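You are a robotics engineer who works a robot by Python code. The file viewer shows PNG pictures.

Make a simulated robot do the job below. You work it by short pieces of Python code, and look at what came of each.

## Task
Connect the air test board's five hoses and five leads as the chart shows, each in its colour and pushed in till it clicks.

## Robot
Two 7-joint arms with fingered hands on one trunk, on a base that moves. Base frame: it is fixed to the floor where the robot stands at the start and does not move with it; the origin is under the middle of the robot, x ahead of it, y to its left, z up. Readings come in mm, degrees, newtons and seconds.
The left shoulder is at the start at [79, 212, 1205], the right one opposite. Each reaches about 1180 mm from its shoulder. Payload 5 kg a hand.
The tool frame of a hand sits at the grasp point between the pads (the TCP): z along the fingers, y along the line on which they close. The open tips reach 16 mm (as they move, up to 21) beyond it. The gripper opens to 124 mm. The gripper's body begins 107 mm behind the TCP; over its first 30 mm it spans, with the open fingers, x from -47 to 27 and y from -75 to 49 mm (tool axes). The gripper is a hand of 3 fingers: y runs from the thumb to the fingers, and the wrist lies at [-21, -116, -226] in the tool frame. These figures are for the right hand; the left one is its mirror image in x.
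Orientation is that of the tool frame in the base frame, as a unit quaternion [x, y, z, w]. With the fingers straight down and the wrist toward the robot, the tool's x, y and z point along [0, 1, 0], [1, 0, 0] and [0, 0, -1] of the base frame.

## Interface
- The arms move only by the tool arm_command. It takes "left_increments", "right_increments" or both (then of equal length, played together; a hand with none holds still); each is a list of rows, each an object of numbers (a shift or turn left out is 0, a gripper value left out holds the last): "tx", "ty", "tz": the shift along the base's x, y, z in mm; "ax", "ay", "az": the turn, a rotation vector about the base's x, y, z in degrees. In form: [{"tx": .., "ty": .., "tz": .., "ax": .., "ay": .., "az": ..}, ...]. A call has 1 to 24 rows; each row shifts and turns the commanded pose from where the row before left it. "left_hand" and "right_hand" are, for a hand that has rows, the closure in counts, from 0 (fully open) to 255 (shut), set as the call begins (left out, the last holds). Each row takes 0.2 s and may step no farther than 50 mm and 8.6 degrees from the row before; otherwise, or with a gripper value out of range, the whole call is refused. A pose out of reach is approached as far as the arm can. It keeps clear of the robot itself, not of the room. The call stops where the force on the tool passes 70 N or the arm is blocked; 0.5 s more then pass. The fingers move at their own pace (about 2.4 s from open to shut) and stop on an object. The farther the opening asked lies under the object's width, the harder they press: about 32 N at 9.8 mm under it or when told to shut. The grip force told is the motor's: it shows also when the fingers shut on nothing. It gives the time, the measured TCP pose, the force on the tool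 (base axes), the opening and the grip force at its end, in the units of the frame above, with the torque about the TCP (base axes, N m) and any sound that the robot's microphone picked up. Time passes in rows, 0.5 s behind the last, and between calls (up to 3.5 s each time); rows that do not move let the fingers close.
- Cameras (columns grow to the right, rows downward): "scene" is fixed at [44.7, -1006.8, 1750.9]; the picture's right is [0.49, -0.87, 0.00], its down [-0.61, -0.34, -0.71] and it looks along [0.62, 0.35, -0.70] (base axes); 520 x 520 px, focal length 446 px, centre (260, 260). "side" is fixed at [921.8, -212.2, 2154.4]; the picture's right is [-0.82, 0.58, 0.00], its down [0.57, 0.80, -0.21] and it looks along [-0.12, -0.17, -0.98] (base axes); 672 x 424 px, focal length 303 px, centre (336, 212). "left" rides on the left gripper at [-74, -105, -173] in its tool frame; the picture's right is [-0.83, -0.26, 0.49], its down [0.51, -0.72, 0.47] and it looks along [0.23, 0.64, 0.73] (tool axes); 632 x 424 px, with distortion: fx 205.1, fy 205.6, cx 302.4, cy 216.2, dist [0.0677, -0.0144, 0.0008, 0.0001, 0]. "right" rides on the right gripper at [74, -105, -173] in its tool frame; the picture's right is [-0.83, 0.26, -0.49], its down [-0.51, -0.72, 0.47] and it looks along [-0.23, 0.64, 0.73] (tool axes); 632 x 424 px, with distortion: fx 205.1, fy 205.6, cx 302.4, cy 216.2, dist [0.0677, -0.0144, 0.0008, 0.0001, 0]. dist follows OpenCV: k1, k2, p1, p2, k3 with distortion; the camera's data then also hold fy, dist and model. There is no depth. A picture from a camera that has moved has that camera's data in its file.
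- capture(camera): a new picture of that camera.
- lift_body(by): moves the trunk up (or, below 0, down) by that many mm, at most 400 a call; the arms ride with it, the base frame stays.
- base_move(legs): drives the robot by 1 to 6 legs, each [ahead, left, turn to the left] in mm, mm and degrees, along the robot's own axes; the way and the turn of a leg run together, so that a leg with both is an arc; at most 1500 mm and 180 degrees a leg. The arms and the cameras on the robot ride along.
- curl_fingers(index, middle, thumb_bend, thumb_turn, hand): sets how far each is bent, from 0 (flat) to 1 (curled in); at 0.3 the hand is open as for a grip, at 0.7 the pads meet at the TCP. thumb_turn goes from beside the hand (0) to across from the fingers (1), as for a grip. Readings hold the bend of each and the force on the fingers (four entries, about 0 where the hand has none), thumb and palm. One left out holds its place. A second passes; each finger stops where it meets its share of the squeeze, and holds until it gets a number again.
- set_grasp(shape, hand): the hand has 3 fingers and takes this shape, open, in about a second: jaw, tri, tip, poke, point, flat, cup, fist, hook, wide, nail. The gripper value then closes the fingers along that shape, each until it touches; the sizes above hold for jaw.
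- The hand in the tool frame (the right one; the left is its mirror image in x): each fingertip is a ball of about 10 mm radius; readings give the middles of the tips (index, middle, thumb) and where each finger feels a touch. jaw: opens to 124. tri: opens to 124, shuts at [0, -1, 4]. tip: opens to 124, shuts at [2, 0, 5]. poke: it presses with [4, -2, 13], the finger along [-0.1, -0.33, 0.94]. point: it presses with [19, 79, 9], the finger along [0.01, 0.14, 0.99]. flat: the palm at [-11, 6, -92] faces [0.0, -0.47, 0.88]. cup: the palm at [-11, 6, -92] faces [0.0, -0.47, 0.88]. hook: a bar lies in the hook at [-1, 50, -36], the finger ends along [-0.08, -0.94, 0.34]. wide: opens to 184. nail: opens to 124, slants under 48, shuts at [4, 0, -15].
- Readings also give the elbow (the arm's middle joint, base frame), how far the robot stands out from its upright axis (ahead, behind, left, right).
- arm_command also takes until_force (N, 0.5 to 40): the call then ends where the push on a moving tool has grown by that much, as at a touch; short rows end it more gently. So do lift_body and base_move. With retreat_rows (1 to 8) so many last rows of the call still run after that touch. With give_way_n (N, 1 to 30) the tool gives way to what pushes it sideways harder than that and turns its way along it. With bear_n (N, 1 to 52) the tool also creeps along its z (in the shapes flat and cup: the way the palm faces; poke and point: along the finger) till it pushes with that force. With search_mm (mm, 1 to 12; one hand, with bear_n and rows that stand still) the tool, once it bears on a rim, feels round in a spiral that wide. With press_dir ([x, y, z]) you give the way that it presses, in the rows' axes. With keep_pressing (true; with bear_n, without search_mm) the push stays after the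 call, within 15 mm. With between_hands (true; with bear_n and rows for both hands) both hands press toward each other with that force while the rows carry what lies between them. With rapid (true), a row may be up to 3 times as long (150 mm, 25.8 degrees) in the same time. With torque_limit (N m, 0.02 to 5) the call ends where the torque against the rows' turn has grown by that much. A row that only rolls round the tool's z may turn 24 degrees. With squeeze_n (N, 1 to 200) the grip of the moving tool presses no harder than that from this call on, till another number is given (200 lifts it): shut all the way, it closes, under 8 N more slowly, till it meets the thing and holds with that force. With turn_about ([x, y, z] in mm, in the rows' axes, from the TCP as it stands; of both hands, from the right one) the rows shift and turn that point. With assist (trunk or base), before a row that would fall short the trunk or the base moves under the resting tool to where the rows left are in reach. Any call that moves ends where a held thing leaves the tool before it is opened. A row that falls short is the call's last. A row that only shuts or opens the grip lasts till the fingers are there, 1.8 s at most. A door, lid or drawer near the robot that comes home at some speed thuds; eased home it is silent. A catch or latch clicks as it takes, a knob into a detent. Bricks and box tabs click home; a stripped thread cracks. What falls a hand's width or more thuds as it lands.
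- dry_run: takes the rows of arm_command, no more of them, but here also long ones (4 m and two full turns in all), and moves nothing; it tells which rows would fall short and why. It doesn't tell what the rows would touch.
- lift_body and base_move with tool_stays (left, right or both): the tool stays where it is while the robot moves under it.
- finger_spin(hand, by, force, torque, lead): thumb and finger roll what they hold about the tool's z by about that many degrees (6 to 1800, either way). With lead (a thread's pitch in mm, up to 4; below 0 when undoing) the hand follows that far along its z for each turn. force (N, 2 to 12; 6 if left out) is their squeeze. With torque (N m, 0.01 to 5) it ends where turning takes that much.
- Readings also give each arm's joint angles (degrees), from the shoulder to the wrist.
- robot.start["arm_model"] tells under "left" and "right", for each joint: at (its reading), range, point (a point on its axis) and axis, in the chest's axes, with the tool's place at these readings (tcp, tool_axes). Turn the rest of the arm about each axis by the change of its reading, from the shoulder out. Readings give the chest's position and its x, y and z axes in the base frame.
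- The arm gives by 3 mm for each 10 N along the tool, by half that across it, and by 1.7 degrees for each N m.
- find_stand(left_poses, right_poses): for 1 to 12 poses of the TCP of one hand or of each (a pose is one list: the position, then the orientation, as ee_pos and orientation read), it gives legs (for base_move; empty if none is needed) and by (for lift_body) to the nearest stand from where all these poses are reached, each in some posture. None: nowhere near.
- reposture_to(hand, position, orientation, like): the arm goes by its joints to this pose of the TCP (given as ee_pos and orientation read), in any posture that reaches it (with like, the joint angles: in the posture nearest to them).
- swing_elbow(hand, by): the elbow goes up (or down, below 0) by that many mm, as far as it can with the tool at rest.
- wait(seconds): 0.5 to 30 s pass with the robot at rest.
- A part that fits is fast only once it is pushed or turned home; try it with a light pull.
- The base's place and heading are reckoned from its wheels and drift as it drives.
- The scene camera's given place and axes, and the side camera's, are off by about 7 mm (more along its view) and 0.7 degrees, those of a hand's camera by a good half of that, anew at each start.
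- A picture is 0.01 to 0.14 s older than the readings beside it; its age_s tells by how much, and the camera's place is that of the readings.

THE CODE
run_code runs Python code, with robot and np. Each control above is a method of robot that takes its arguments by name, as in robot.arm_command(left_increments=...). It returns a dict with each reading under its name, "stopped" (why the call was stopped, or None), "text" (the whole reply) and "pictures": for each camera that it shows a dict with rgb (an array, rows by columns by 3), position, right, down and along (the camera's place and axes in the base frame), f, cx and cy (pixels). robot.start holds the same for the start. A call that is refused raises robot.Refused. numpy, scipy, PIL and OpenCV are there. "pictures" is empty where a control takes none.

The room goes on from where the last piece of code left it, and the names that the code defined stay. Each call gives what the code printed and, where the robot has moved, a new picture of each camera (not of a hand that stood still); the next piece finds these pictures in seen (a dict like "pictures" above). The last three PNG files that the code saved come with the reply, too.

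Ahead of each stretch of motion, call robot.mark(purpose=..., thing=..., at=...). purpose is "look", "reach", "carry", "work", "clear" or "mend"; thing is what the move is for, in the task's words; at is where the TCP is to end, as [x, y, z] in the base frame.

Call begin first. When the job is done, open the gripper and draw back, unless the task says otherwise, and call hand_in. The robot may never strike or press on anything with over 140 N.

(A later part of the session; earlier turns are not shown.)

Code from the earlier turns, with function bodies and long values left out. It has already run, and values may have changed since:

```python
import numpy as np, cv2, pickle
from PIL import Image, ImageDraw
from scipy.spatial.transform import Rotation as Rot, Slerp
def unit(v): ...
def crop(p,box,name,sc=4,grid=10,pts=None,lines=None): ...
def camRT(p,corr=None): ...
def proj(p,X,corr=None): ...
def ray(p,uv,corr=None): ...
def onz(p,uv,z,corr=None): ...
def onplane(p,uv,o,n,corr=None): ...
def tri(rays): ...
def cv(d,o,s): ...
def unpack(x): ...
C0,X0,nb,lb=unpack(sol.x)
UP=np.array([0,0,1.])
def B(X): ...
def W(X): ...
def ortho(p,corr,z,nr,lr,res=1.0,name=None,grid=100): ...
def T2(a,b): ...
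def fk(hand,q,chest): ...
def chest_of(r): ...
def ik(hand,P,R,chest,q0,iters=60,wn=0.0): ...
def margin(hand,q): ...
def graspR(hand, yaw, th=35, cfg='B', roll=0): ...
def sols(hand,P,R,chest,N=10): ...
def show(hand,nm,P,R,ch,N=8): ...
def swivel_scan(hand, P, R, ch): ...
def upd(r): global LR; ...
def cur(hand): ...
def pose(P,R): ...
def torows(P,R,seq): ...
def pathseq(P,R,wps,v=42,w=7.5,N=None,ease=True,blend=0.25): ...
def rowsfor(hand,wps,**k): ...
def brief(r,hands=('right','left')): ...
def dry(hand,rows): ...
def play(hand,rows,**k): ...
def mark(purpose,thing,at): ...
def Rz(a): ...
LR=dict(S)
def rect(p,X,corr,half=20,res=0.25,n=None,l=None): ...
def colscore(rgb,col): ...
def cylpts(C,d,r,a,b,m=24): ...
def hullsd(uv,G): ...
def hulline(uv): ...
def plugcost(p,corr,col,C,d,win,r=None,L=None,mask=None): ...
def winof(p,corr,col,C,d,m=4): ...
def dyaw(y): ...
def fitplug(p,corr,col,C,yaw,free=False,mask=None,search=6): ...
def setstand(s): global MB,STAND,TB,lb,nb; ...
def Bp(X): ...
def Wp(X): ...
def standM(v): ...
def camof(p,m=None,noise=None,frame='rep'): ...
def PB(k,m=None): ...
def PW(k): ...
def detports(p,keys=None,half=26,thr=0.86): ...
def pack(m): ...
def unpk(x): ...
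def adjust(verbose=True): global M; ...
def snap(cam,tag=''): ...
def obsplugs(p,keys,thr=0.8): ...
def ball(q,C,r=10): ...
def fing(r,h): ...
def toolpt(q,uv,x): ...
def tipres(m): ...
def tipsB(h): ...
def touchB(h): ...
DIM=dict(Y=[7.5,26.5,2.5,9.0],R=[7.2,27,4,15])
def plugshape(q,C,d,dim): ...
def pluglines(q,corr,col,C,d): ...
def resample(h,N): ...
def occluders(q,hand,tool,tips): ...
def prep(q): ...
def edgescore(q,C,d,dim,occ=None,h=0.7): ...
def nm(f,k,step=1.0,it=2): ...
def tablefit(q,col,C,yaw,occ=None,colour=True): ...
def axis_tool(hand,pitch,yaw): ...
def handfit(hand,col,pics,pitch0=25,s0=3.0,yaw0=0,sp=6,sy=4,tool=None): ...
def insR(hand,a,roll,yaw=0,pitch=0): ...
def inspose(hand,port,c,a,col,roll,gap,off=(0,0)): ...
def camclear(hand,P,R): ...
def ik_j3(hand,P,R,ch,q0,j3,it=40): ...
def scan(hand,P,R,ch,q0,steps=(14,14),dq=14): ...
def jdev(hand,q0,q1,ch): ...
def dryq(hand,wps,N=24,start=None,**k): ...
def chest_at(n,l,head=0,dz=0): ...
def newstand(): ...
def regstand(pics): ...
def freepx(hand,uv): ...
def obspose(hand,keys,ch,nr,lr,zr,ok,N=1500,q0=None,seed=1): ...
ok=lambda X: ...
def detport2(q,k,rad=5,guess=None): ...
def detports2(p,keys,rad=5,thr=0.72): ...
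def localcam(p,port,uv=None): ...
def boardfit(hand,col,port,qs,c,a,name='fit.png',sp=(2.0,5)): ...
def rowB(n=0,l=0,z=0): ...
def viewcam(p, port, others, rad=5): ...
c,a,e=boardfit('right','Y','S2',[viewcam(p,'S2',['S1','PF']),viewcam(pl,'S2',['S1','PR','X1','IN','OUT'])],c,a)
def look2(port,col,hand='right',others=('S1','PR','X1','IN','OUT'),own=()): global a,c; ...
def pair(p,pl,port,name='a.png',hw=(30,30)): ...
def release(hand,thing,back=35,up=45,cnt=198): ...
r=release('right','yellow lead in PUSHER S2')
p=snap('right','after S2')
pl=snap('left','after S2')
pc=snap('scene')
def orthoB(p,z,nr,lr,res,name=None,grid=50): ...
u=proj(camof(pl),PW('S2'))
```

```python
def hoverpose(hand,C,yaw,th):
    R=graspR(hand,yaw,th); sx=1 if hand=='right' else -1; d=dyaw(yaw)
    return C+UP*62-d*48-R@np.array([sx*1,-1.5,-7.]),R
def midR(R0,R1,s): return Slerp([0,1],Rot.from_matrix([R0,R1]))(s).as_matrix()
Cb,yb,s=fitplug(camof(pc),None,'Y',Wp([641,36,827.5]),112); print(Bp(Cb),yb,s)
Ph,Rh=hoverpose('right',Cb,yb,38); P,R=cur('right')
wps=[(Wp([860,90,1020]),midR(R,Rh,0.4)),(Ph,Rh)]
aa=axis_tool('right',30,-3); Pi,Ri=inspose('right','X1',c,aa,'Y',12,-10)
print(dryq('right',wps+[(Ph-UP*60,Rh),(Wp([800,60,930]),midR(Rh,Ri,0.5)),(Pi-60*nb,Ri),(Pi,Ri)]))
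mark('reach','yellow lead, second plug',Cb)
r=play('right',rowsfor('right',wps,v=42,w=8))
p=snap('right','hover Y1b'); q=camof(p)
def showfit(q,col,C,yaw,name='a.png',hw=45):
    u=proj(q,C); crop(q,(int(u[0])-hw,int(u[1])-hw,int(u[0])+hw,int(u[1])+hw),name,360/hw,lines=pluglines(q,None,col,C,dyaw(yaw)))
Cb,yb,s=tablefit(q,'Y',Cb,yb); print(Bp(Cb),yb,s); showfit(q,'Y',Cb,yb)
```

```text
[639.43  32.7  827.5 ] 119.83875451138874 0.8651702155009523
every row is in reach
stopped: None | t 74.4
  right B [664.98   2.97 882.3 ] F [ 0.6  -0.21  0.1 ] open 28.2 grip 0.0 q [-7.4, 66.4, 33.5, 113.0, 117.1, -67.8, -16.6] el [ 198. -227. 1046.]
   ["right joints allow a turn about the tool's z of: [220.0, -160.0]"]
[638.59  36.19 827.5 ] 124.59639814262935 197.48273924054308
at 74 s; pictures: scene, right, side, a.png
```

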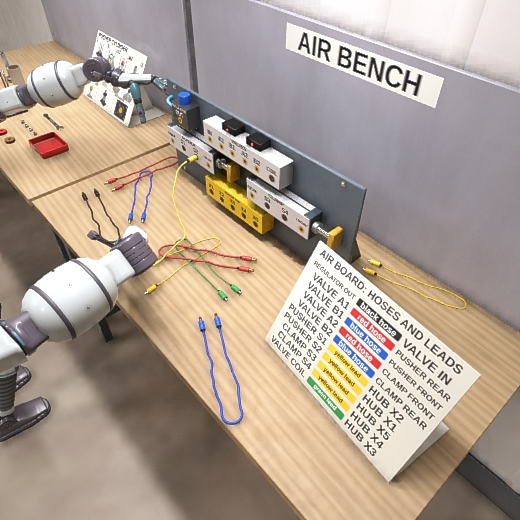

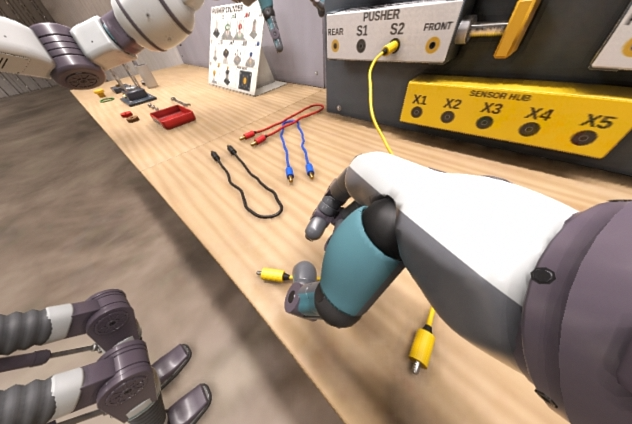

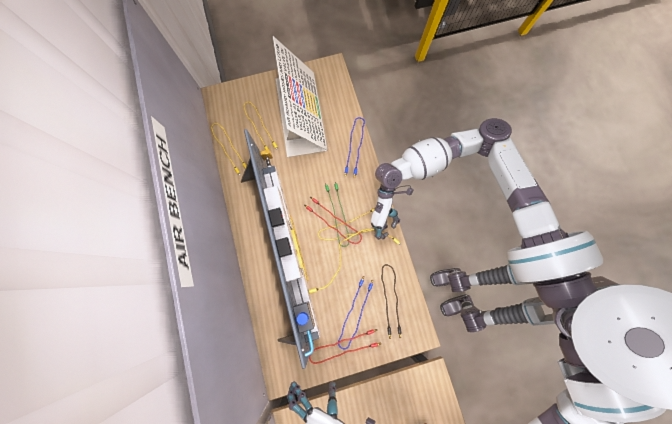

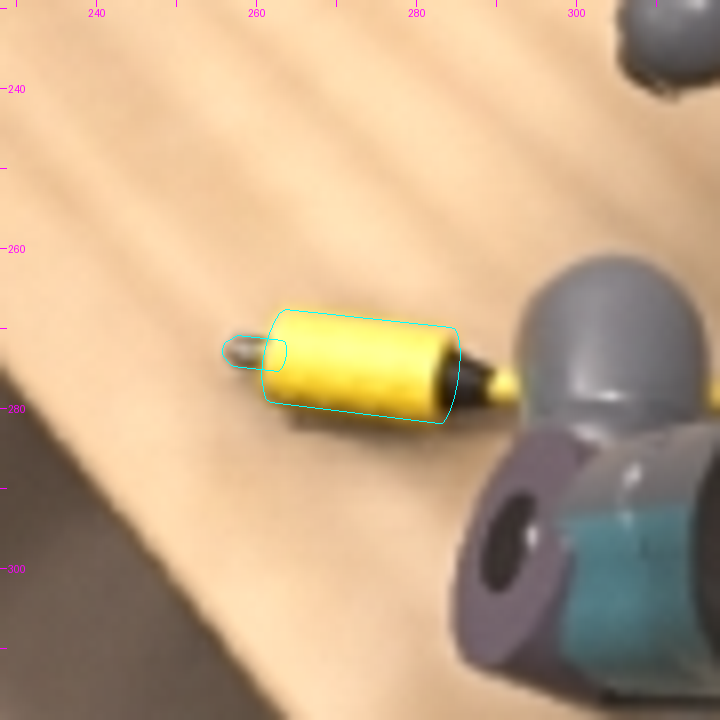

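```python
def grippose(hand,C,yaw,th,back=6.0,zb=836.8):
    R=graspR(hand,yaw,th); sx=1 if hand=='right' else -1; d=dyaw(yaw); b=C-back*d; b[2]=zb
    return b-R@np.array([sx*4.2,-2.0,-14.8]),R
def descend(hand,C,yaw,th,slide=14,**k):
    Pg,Rg=grippose(hand,C,yaw,th,**k); d=dyaw(yaw)
    rows=rowsfor(hand,[(Pg-(slide+4)*d+UP*20,Rg),(Pg-slide*d+UP*1,Rg),(Pg,Rg)] if slide>15 else [(Pg-8*d+UP*16,Rg),(Pg,Rg)],v=12,w=4,blend=0.2)
    r=play(hand,rows,until_force=7); e=B(cur(hand)[0]-Pg); print('  off',e); return Pg,Rg
Pg,Rg=descend('right',Cb,yb+2,38)
print(tipsB('right'))
r=play('right',[dict(tz=0)]*3,right_hand=255,squeeze_n=8); fing(r,'right'); print(tipsB('right'),touchB('right'))
p=snap('right','Y1b shut'); c,a=handfit('right','Y',[p],pitch0=38,s0=3,sp=0.3)
```

```text
stopped: None | t 78.0
  right B [642.07  45.37 823.  ] F [ 0.03 -0.09 -0.1 ] open 28.2 grip 0.1 q [-5.2, 67.9, 22.1, 114.4, 116.1, -64.0, -22.4] el [ 212. -229. 1047.]
   ["right joints allow a turn about the tool's z of: [220.0, -160.0]"]
  off [0.05 0.14 0.45]
[[663.1, 46.6, 837.3], [663.4, -1.7, 859.8], [623.7, 16.0, 837.4]]
stopped: None | t 80.3
  right B [642.23  45.21 823.1 ] F [-0.67  0.4   0.4 ] open 6.5 grip 8.5 q [-5.3, 67.9, 22.1, 114.4, 116.1, -64.0, -22.4] el [ 208. -234. 1045.]
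   ['left_mean force: [-0.21, -0.14, 0.03]', 'right_mean force: [0.18, -0.03, 0.03]', 'right_touch: [[-0.4, 3.7, -5.8], -, [-0.2, -10.1, -6.3]]', "right joints allow a turn about the tool's z of: [220.0, -160.0]"]
  tips [[6.8, 11.8, -13.4], [-13.2, -5.7, -68.0], [1.5, -18.0, -16.5]] ff [7.1, 0.1, 0.0, 0.0, 7.3, 0.0] bend [0.74, 0.99, 0.5, 1.0] mom [0. 0. 0.]
[[651.8, 42.0, 837.8], [667.2, -8.0, 868.7], [631.4, 19.4, 837.2]] [[645.8, 36.3, 827.4], None, [634.8, 28.0, 828.0]]
in hand: centre [ 3.73 -3.12 -4.63] pitch 38.0 yaw 2.3 s 3.7 dy,de [-0.47  1.34] camoff [] score 272
at 80 s; pictures: scene, right, side, fit.png
```

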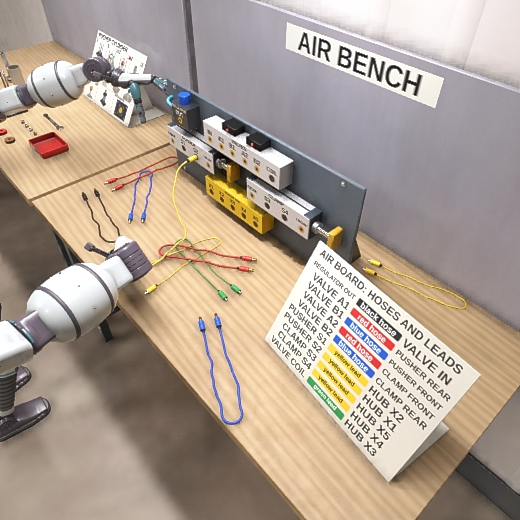

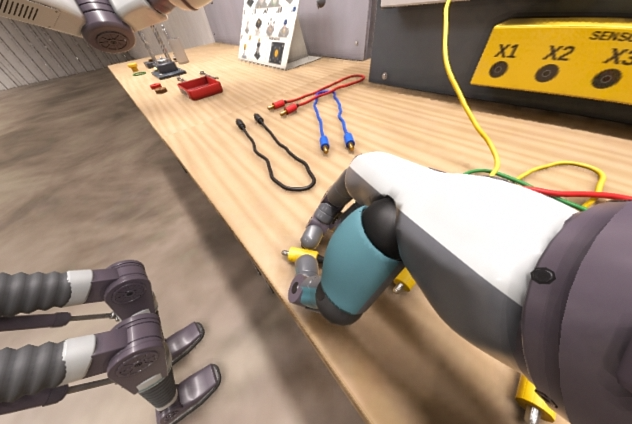

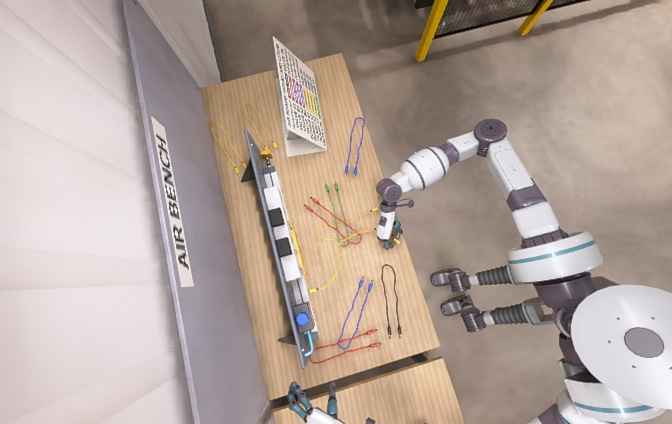

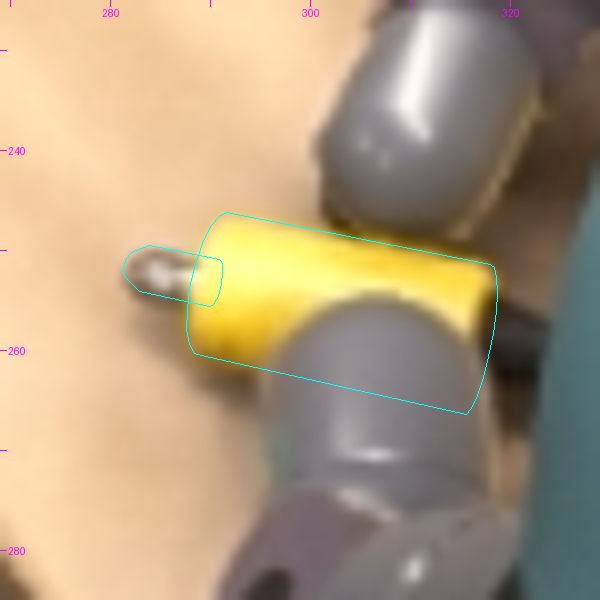

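```python
r=play('right',[dict(tz=-1.3),dict(tz=-1.2),dict(tz=0)]); fing(r,'right'); print(tipsB('right'),touchB('right'))
mark('carry','yellow lead to HUB X1',PW('X1')-15*nb)
r=play('right',[dict(tz=2),dict(tz=4),dict(tz=8),dict(tz=10),dict(tz=10),dict(tz=8),dict(tz=4)],right_hand=255,squeeze_n=20); fing(r,'right')
p=snap('right','Y1b up'); c,a=handfit('right','Y',[p],pitch0=32,s0=3,yaw0=1,sy=1.5)
```

```text
stopped: None | t 81.0
  right B [642.67  45.47 820.8 ] F [-0.51  0.24  2.9 ] open 5.7 grip 8.4 q [-5.6, 68.5, 21.9, 114.2, 116.5, -63.4, -22.9] el [ 213. -232. 1049.]
   ['right_touch: [[0.4, 5.3, -6.9], -, [0.7, -9.8, -8.3]]', "right joints allow a turn about the tool's z of: [220.0, -160.0]"]
  tips [[6.8, 11.8, -13.4], [-12.8, -2.3, -70.8], [3.1, -17.6, -15.4]] ff [7.8, 0.1, 0.0, 0.0, 8.9, 0.0] bend [0.74, 1.0, 0.5, 1.0] mom [-0.03 -0.    0.  ]
[[652.3, 42.2, 835.4], [671.3, -6.8, 868.8], [631.1, 21.5, 835.0]] [[647.6, 37.5, 826.4], None, [635.8, 28.0, 827.9]]
stopped: None | t 82.7
  right B [641.47  45.26 866.7 ] F [ 0.6  -0.21 -0.1 ] open 2.9 grip 20.1 q [-7.1, 68.1, 28.7, 116.8, 116.9, -66.9, -18.6] el [ 206. -233. 1052.]
   ['right_touch: [[1.7, 5.0, -4.7], -, [1.4, -10.4, -5.6]]', "right joints allow a turn about the tool's z of: [220.0, -160.0]"]
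  tips [[8.9, 10.6, -13.4], [-12.8, -2.3, -70.8], [2.0, -17.3, -16.5]] ff [17.2, 0.1, 0.1, 0.1, 17.3, 0.0] bend [0.74, 1.0, 0.5, 1.0] mom [0.   0.02 0.  ]
in hand: centre [ 5.24 -4.08 -4.59] pitch 38.3 yaw -2.4 s 3.9 dy,de [-0.86  1.22] camoff [] score 269
at 83 s; pictures: scene, right, side, fit.png
```

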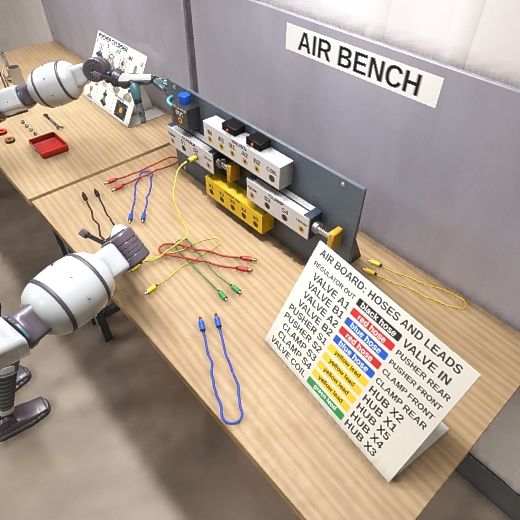

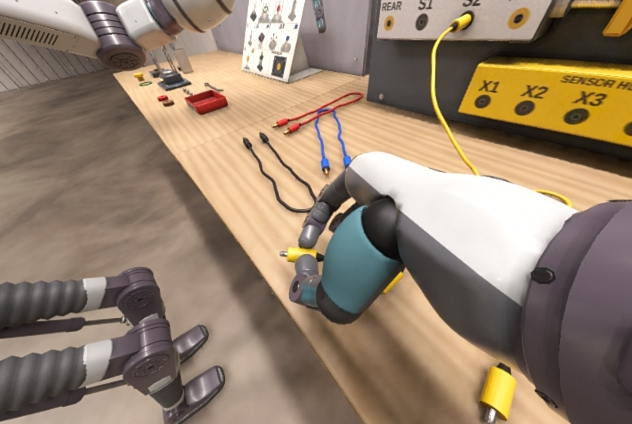

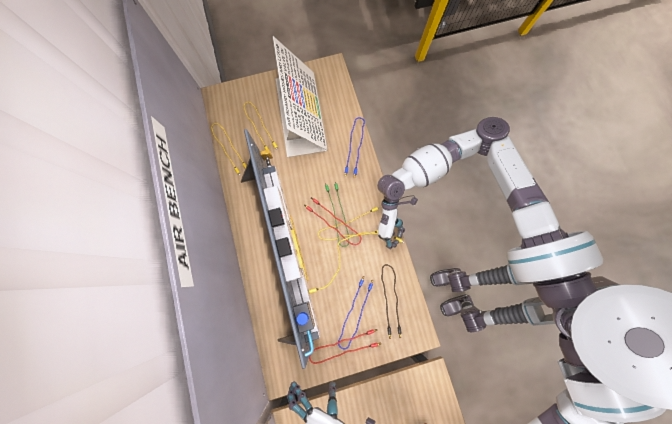

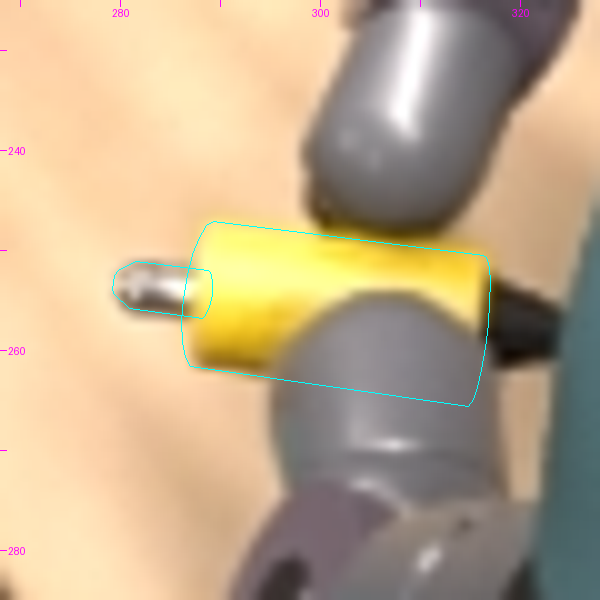

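```python
Pi,Ri=inspose('right','X1',c,a,'Y',25,25); P,R=cur('right')
print('camera at home',camclear('right',Pi+35*nb,Ri))
wps=[(Wp([760,0,930]),midR(R,Ri,0.45)),(Wp([900,-5,925]),midR(R,Ri,0.9)),(Pi-25*nb-25*lb+UP*8,Ri),(Pi,Ri)]
t=dryq('right',wps+[(Pi+40*nb,Ri)]); print(t)
if 'every' in t:
    r=play('right',rowsfor('right',wps,v=32,w=7.5)); fing(r,'right')
    e=look2('X1','Y',others=('X2','X3','S1','PR','PF','IN'),own=('X2','PF'))
```

```text
camera at home [ 988.   88. 1095.]
every row is in reach
stopped: None | t 88.1
  right B [1002.46   73.13  872.1 ] F [-0.17  0.79 -0.1 ] open 2.8 grip 20.0 q [-57.6, 119.4, 70.6, 108.6, 49.8, -71.2, 172.6] el [ 541. -178. 1202.]
   ['right_touch: [[5.1, 4.5, -5.3], -, [3.9, -10.6, -4.9]]', "right joints allow a turn about the tool's z of: [0.0, -130.0]"]
  tips [[10.3, 10.2, -13.3], [-12.8, -2.3, -70.8], [4.1, -15.6, -16.4]] ff [17.5, 0.0, 0.0, 0.0, 17.4, 0.0] bend [0.75, 1.0, 0.5, 1.0] mom [ 0.01 -0.01 -0.02]
   right shift [ 0.76 -0.2   0.27] {'X1': [0.0, 0.0], 'X2': [0.1, 0.2], 'PF': [-0.1, -0.2]}
   left shift [2.91 0.86 1.35] {'X1': [0.1, -0.1], 'X2': [-0.2, 0.1], 'S1': [-0.3, 1.4], 'PR': [0.2, 0.7], 'IN': [0.3, 0.7]}
tip - port (n,l,z) [-22.38  -0.48   2.5 ] aim left -0.8 up 9.9 | in hand [ 7.11 -3.08 -3.13] pitch 29.3 yaw -5.7 score 462
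at 88 s; pictures: scene, right, side, fit.png
```

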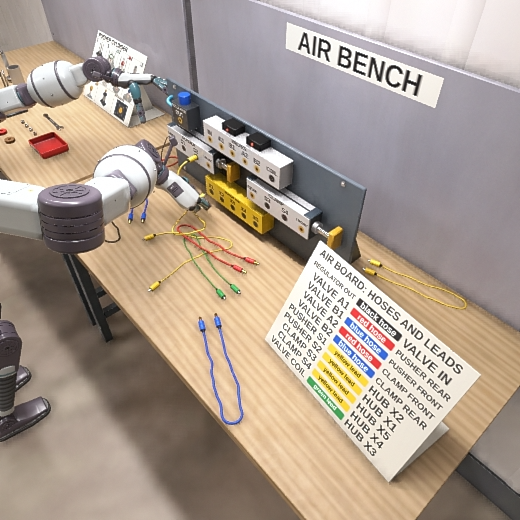

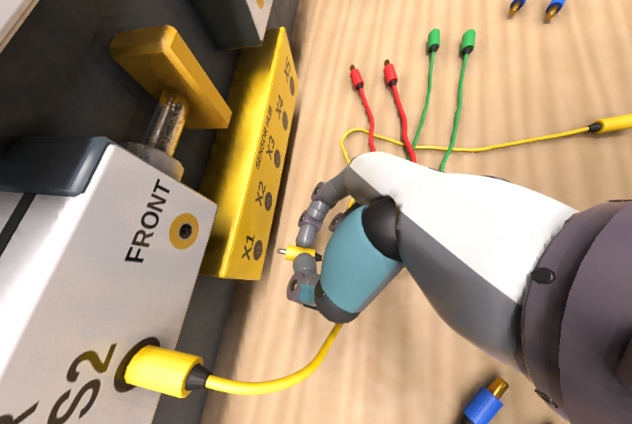

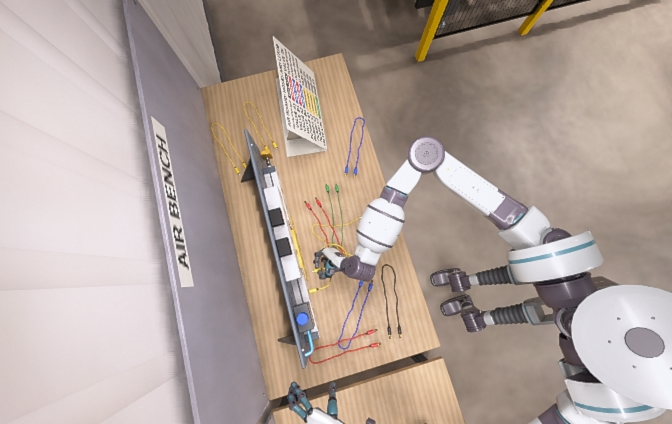

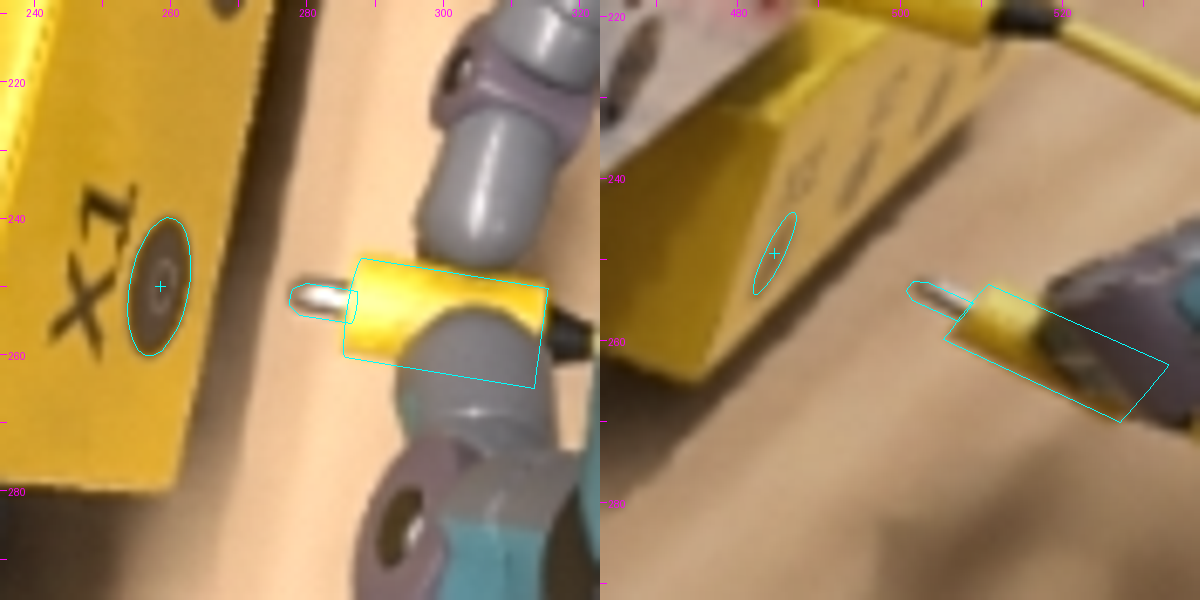

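```python
def alignpose(hand,col,e,gap,roll=None):
    # pose that levels the plug and puts its tip gap before the port, from the measured error e
    P,R=cur(hand); tipT=c+a*(DIM[col][1]/2+DIM[col][3]); tip=P+R@tipT
    if roll is None:
        d=R@a; v=np.cross(d,nb); R2=Rot.from_rotvec(v/max(1e-9,np.linalg.norm(v))*np.arcsin(np.linalg.norm(v))).as_matrix()@R
    else: R2=insR(hand,a,roll)
    return tip-W(e)-gap*nb-R2@tipT,R2
P2,R2=alignpose('right','Y',e,6,22); print('camera at home',camclear('right',P2+15.5*nb,R2))
t=dryq('right',[(P2,R2),(P2+22*nb,R2)]); print(t)
if 'every' in t:
    mark('work','yellow lead into HUB X1',P2+15*nb)
    r=play('right',rowsfor('right',[(P2,R2)],v=6,w=3),until_force=4); fing(r,'right')
    e=look2('X1','Y',others=('X2','X3','PR','IN'),own=('X2','PF'))
```

```text
camera at home [1021.   98. 1099.]
every row is in reach
stopped: None | t 90.5
  right B [1016.67   72.52  874.8 ] F [-0.38 -0.13 -0.4 ] open 3.1 grip 19.5 q [-53.5, 124.7, 67.5, 101.2, 61.8, -75.1, 163.3] el [ 578. -153. 1227.]
   ['right_touch: [[8.3, 4.2, -5.2], -, [4.0, -10.0, -5.0]]', "right joints allow a turn about the tool's z of: [20.0, -120.0]"]
  tips [[10.3, 10.2, -13.3], [-12.8, -2.3, -70.8], [4.6, -17.1, -15.3]] ff [17.6, 0.0, 0.1, 0.0, 17.4, 0.0] bend [0.75, 1.0, 0.5, 1.0] mom [-0.01  0.01  0.02]
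   right shift [ 0.99 -0.43  0.22] {'X1': [-0.0, 0.1], 'X2': [0.2, 0.2], 'PF': [0.1, -0.5]}
   left shift [ 1.32  1.26 -0.96] {'X1': [0.1, -0.1], 'X2': [-0.3, 0.0], 'PR': [-0.1, 1.1], 'IN': [0.4, 0.8]}
tip - port (n,l,z) [-5.28 -1.9   1.46] aim left -2.8 up 4.7 | in hand [ 8.06 -2.57 -1.85] pitch 23.8 yaw -5.0 score 446
at 91 s; pictures: scene, right, side, fit.png
```

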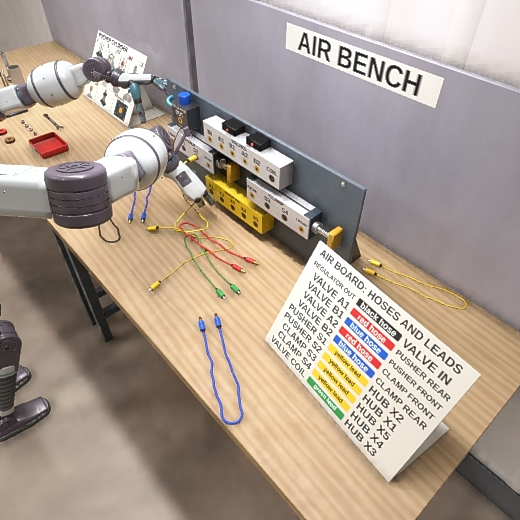

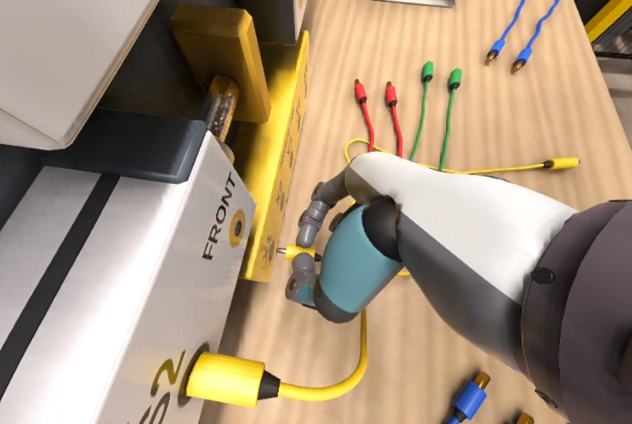

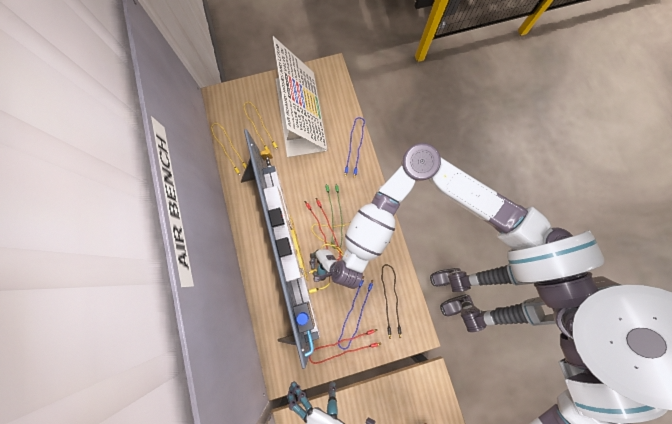

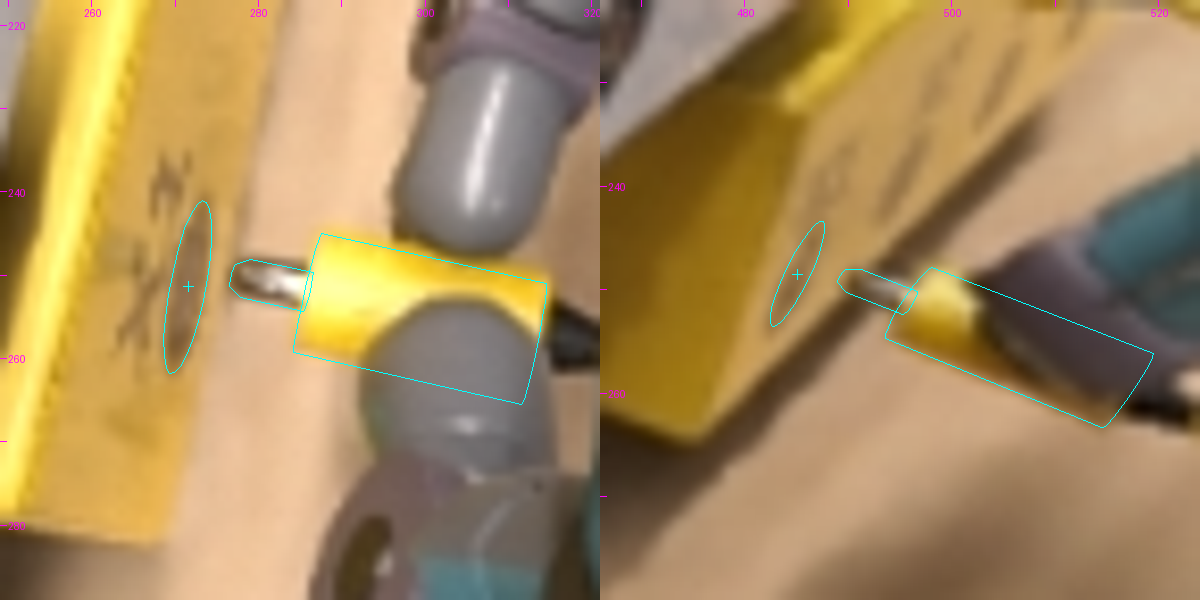

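```python
P2,R2=alignpose('right','Y',e+np.array([0,0,0.4]),3,20); print('camera at home',camclear('right',P2+12.5*nb,R2))
P,R=cur('right')
rows=torows(P,R,pathseq(P,R,[(P2,R2)],N=3))+[rowB(2)]*2+[rowB(1.5)]*5
r=play('right',rows,until_force=5); fing(r,'right')
e=look2('X1','Y',others=('X2','X3','PR','IN'),own=('X2','PF'))
```

```text
camera at home [1036.  103. 1100.]
stopped: stopped in row 9 (right hand): the force on the tool changed by as much as was asked; the commanded pose now lies on the row's line, as far along as the tool got | t 93.7
  right B [1024.64   72.79  875.6 ] F [ 0.42 -0.28 -1.3 ] open 3.4 grip 20.3 q [-52.7, 126.9, 67.0, 97.3, 66.1, -76.4, 156.6] el [ 589. -143. 1232.]
   ['right_touch: [[7.9, 4.9, -5.6], -, [4.1, -9.4, -4.6]]', "right joints allow a turn about the tool's z of: [30.0, -360.0]", "stopped in row 9 (right hand): the force on the tool changed by as much as was asked; the commanded pose now lies on the row's line, as far along as the tool got"]
  tips [[10.3, 10.2, -13.3], [-12.8, -2.3, -70.8], [6.1, -17.2, -15.6]] ff [18.0, 0.0, 0.0, 0.0, 17.8, 0.0] bend [0.75, 1.0, 0.5, 1.0] mom [-0.03  0.01  0.02]
   right shift [1.22 0.11 0.45] {'X2': [-0.1, 0.1], 'PF': [0.2, -0.0]}
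   left shift [ 1.38  0.63 -0.26] {'X2': [-0.1, -0.4], 'PR': [0.2, 0.5], 'IN': [0.6, 0.4]}
tip - port (n,l,z) [ 2.83  0.99 -1.9 ] aim left 1.8 up -4.2 | in hand [ 7.68 -2.84 -1.88] pitch 28.6 yaw -5.2 score 436
at 94 s; pictures: scene, right, side, fit.png
```

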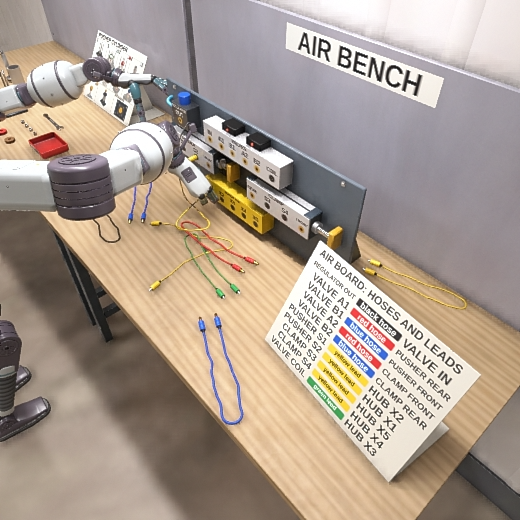

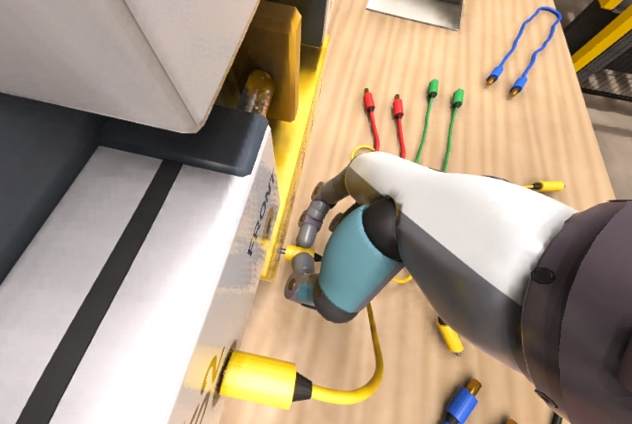

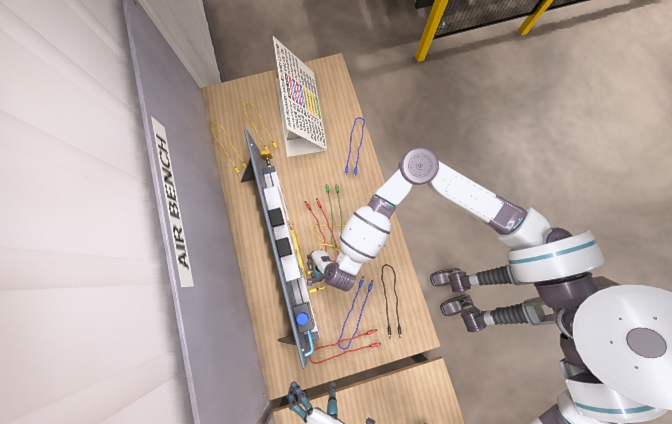

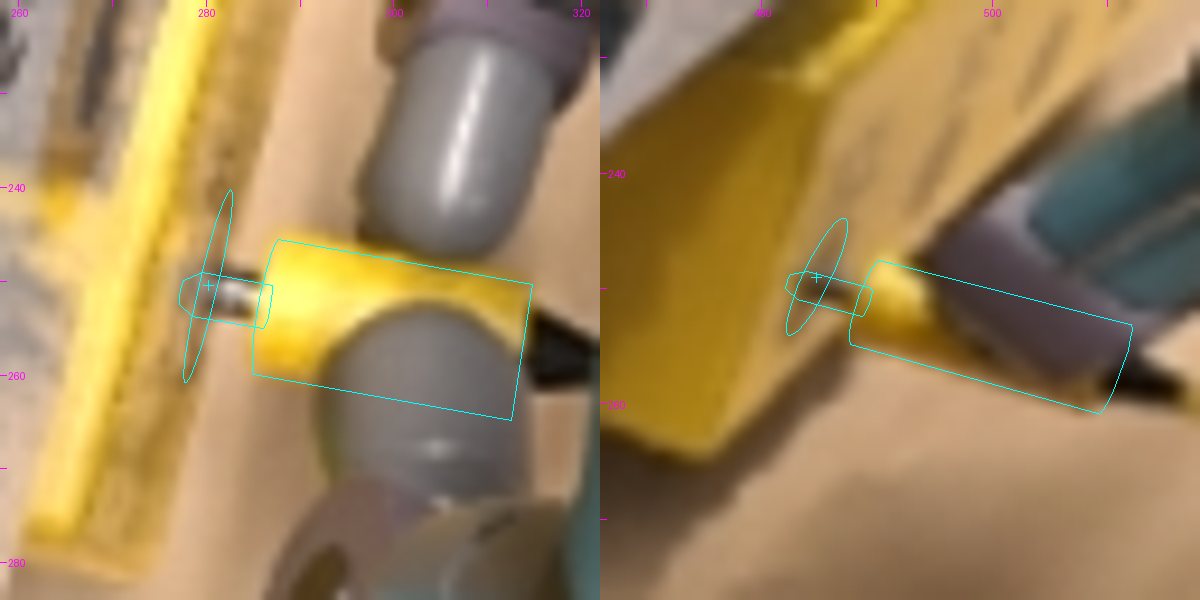

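```python
r=play('right',[rowB(1.0,0.2,-0.4)]+[rowB(1.2)]*10,right_hand=255,squeeze_n=200,until_force=20); fing(r,'right')
p=snap('right','X1 push'); pl=snap('left','X1 push'); pair(p,pl,'X1')
```

```text
stopped: None | t 96.4
  right B [1034.97   73.57  876.6 ] F [-8.57  1.75 -0.1 ] open 1.7 grip 31.9 q [-52.7, 128.0, 67.0, 95.5, 66.7, -76.0, 155.7] el [ 600. -136. 1236.]
   ['right_touch: [[0.5, 4.1, -7.4], -, [2.6, -10.5, -6.5]]', "right joints allow a turn about the tool's z of: [40.0, -360.0]"]
  tips [[5.5, 10.4, -13.5], [-12.8, -2.3, -70.8], [3.7, -17.2, -15.6]] ff [26.8, 0.0, 0.1, 0.1, 28.8, 0.1] bend [0.75, 1.0, 0.5, 1.0] mom [-0.01 -0.08  0.07]
at 96 s; pictures: scene, right, side, a.png
```

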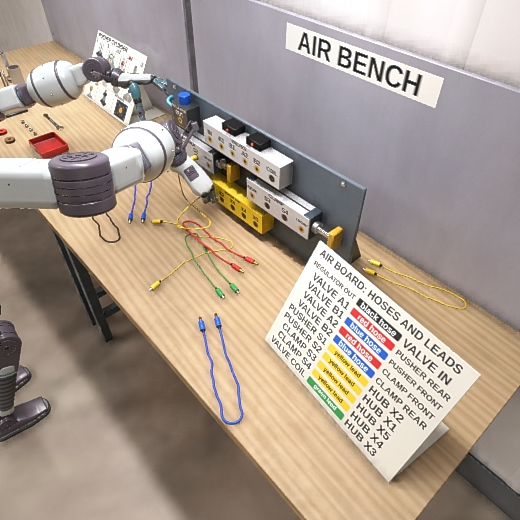

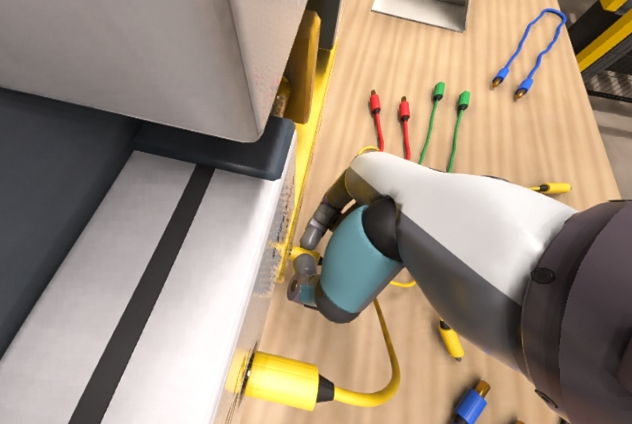

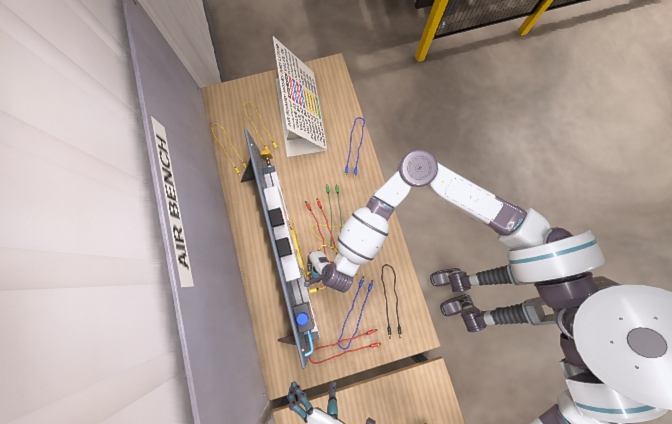

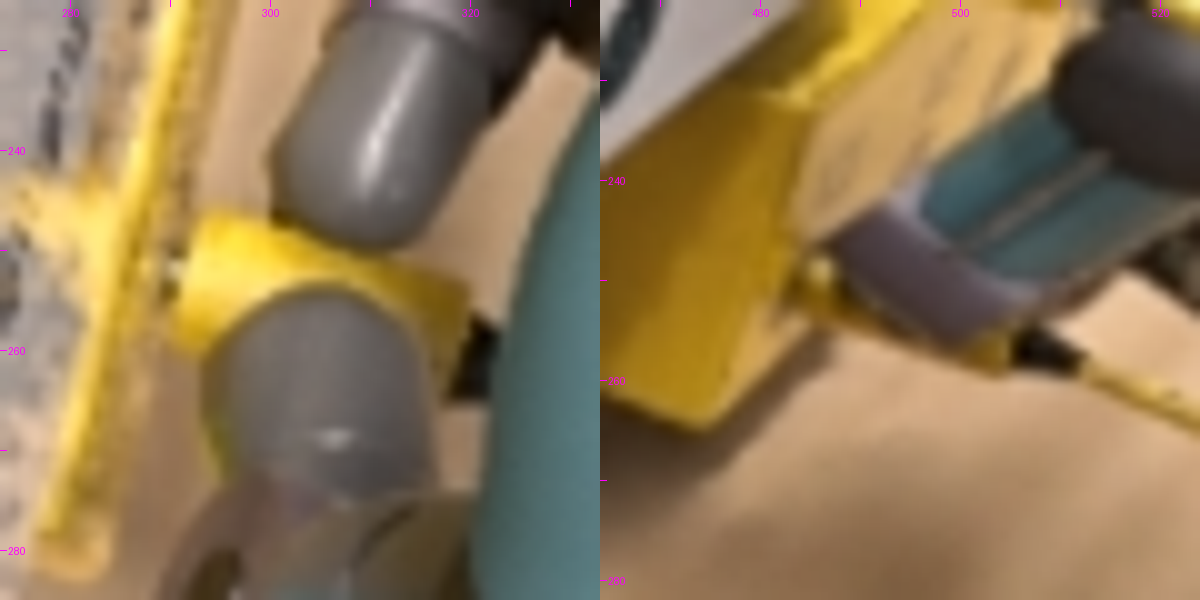

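```python
r=play('right',[rowB(1.0,0.3,0)]+[rowB(1.0)]*7,until_force=12); fing(r,'right')
p=snap('right','X1 push'); pl=snap('left','X1 push'); pair(p,pl,'X1')
```

```text
stopped: None | t 99.1
  right B [1038.61   73.15  876.7 ] F [-14.88  -1.11   0.9 ] open 1.1 grip 31.7 q [-52.8, 128.6, 66.9, 94.4, 67.0, -75.7, 155.3] el [ 601. -133. 1232.]
   ['right_touch: [[0.0, 4.5, -5.7], -, [0.1, -8.6, -6.2]]', "right joints allow a turn about the tool's z of: [40.0, -360.0]", 'heard: snap']
  tips [[5.3, 10.2, -12.8], [-12.8, -2.3, -70.8], [0.9, -16.2, -15.9]] ff [30.3, 0.1, 0.0, 0.1, 29.7, 0.1] bend [0.74, 1.0, 0.5, 1.0] mom [-0.01 -0.1   0.01]
at 99 s; pictures: scene, right, side, a.png
```

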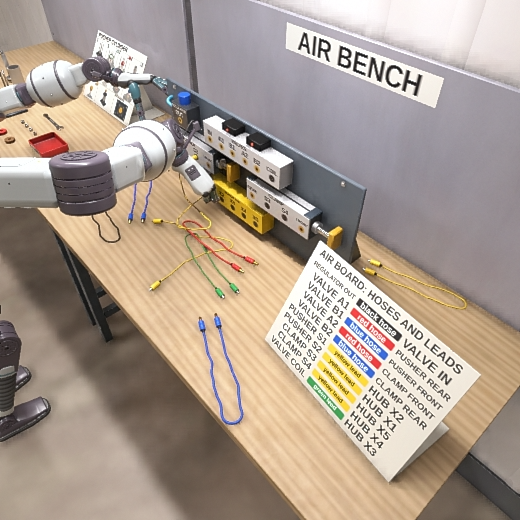

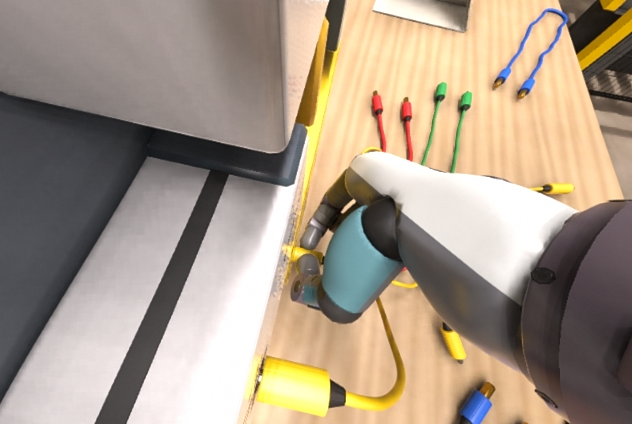

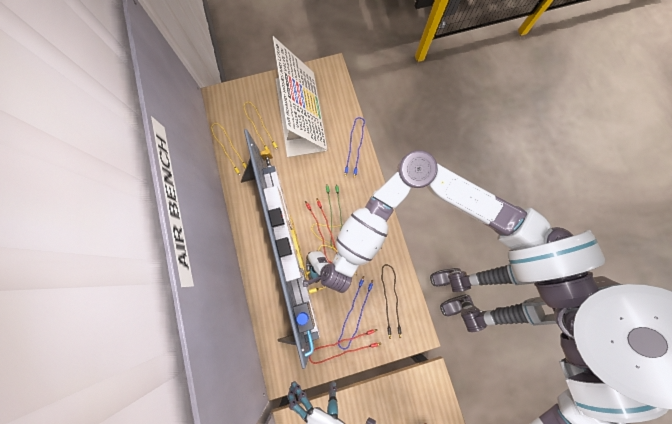

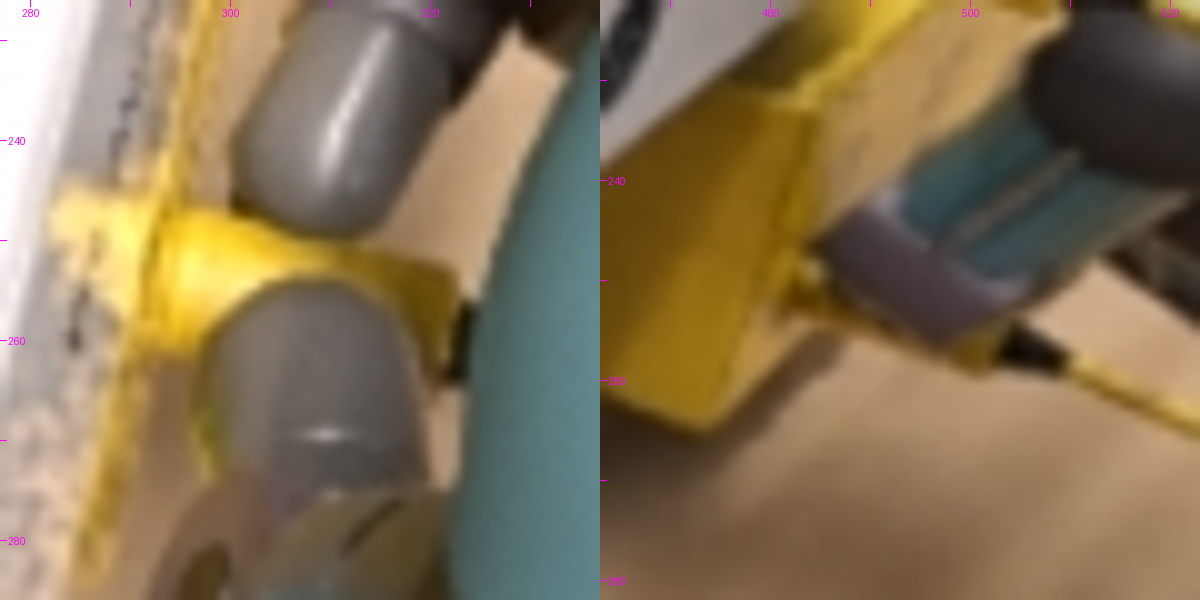

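```python
def pulltest(hand):
    F=-B(LR[hand+'_force'])[0]; dd=0.39*(max(F,0)+4.0)
    r=play(hand,[rowB(-dd/4)]*4+[rowB(0)]*2); f=B(r[hand+'_mean force'])[0]; print('  PULL',round(f,1)); return f
f=pulltest('right')
if f>1.5:
    r=release('right','yellow lead in HUB X1',back=50,up=55); fing(r,'right')
p=snap('right','after X1'); pc=snap('scene'); ps=snap('side')
orthoB(pc,827.5,(600,1050),(-350,250),0.7,'b.png')
```

```text
stopped: None | t 100.3
  right B [1037.79   73.39  875.8 ] F [ 2.07 -1.07  2.3 ] open 1.0 grip 31.6 q [-52.6, 128.3, 66.8, 94.9, 66.8, -75.7, 155.6] el [ 601. -132. 1233.]
   ['left_mean force: [-0.02, 0.07, -0.39]', 'right_mean force: [0.81, -1.45, 1.95]', 'right_touch: [[0.2, 4.6, -5.7], -, [1.5, -9.5, -6.3]]', "right joints allow a turn about the tool's z of: [40.0, -360.0]"]
  PULL 1.2
at 100 s; pictures: scene, side, b.png
```

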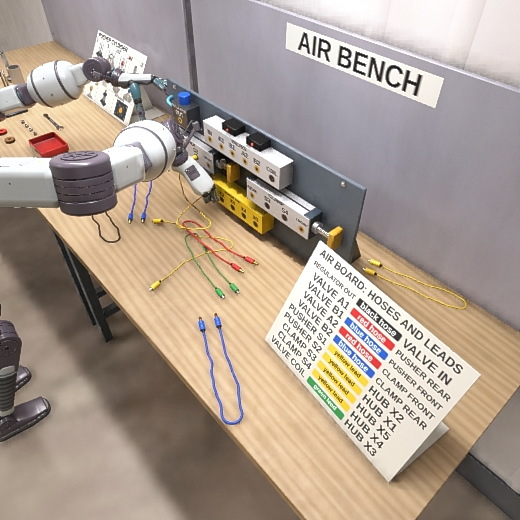

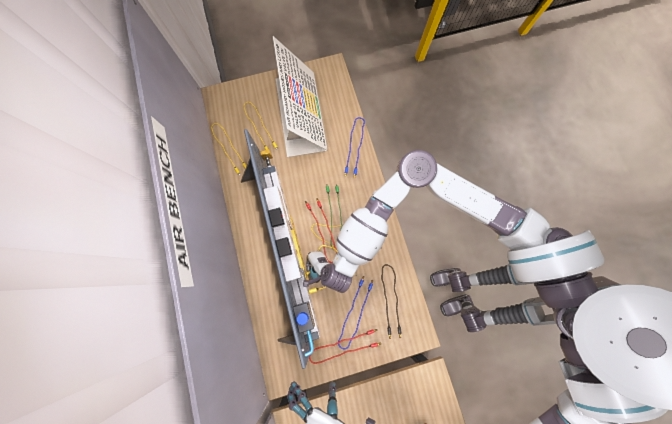

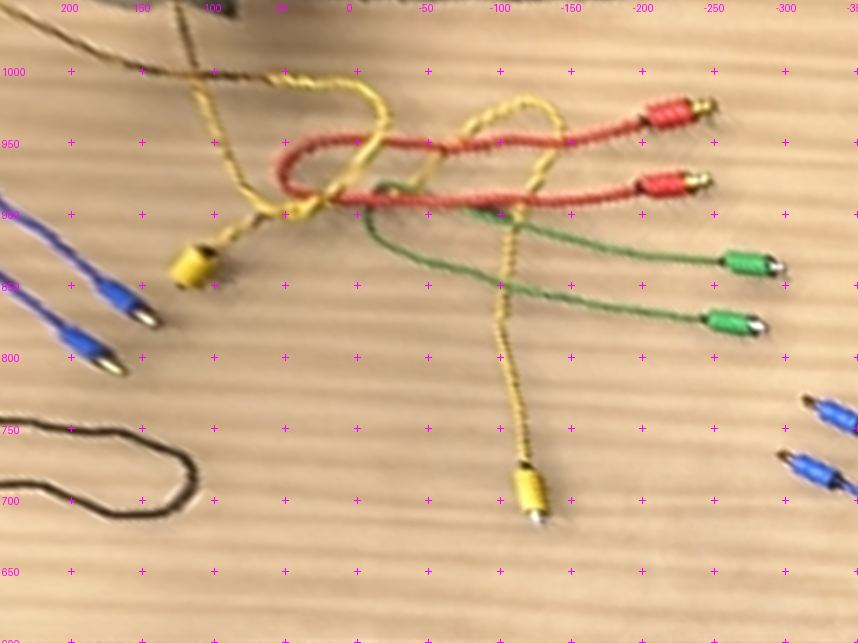

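```python
r=play('right',[rowB(-0.8)]*2+[rowB(0)]*2); f=B(r['right_mean force'])[0]; print(f)
def pulltest(hand):
    F=-B(LR[hand+'_force'])[0]; dd=0.42*(max(F,0)+5.0)
    r=play(hand,[rowB(-dd/4)]*4+[rowB(0)]*2); f=B(r[hand+'_mean force'])[0]; print('  PULL',round(f,1)); return f
if f>1.5:
    r=release('right','yellow lead in HUB X1',back=40,up=70); fing(r,'right')
p=snap('right','after X1'); pc=snap('scene'); ps=snap('side'); pl=snap('left')
crop(pc,(130,170,270,310),'a.png',7)
```

```text
stopped: None | t 101.3
  right B [1038.98   73.6   876.7 ] F [ 4.31 -0.49  0.  ] open 0.9 grip 32.1 q [-52.6, 128.3, 66.8, 95.1, 66.9, -75.7, 155.7] el [ 597. -133. 1236.]
   ['left_mean force: [-0.09, -0.24, -0.44]', 'right_mean force: [3.14, -1.51, 1.9]', 'right_touch: [[1.3, 4.8, -6.5], -, [-0.5, -8.9, -5.5]]', "right joints allow a turn about the tool's z of: [40.0, -360.0]"]
3.463477441429563
stopped: None | t 107.1
  right B [962.73  53.81 935.3 ] F [-1.05  0.27 -0.4 ] open 29.0 grip 0.0 q [-46.0, 118.9, 66.7, 108.3, 67.5, -82.0, 156.6] el [ 535. -183. 1255.]
   ["right joints allow a turn about the tool's z of: [30.0, -360.0]"]
  tips [[3.7, 23.9, -14.0], [-12.9, -4.0, -57.0], [3.1, -24.3, -15.7]] ff [0.0, 0.0, 0.1, 0.0, 0.1, 0.0] bend [0.71, 0.93, 0.5, 1.0] mom [ 0.01  0.03 -0.03]
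at 107 s; pictures: scene, right, side, a.png
```

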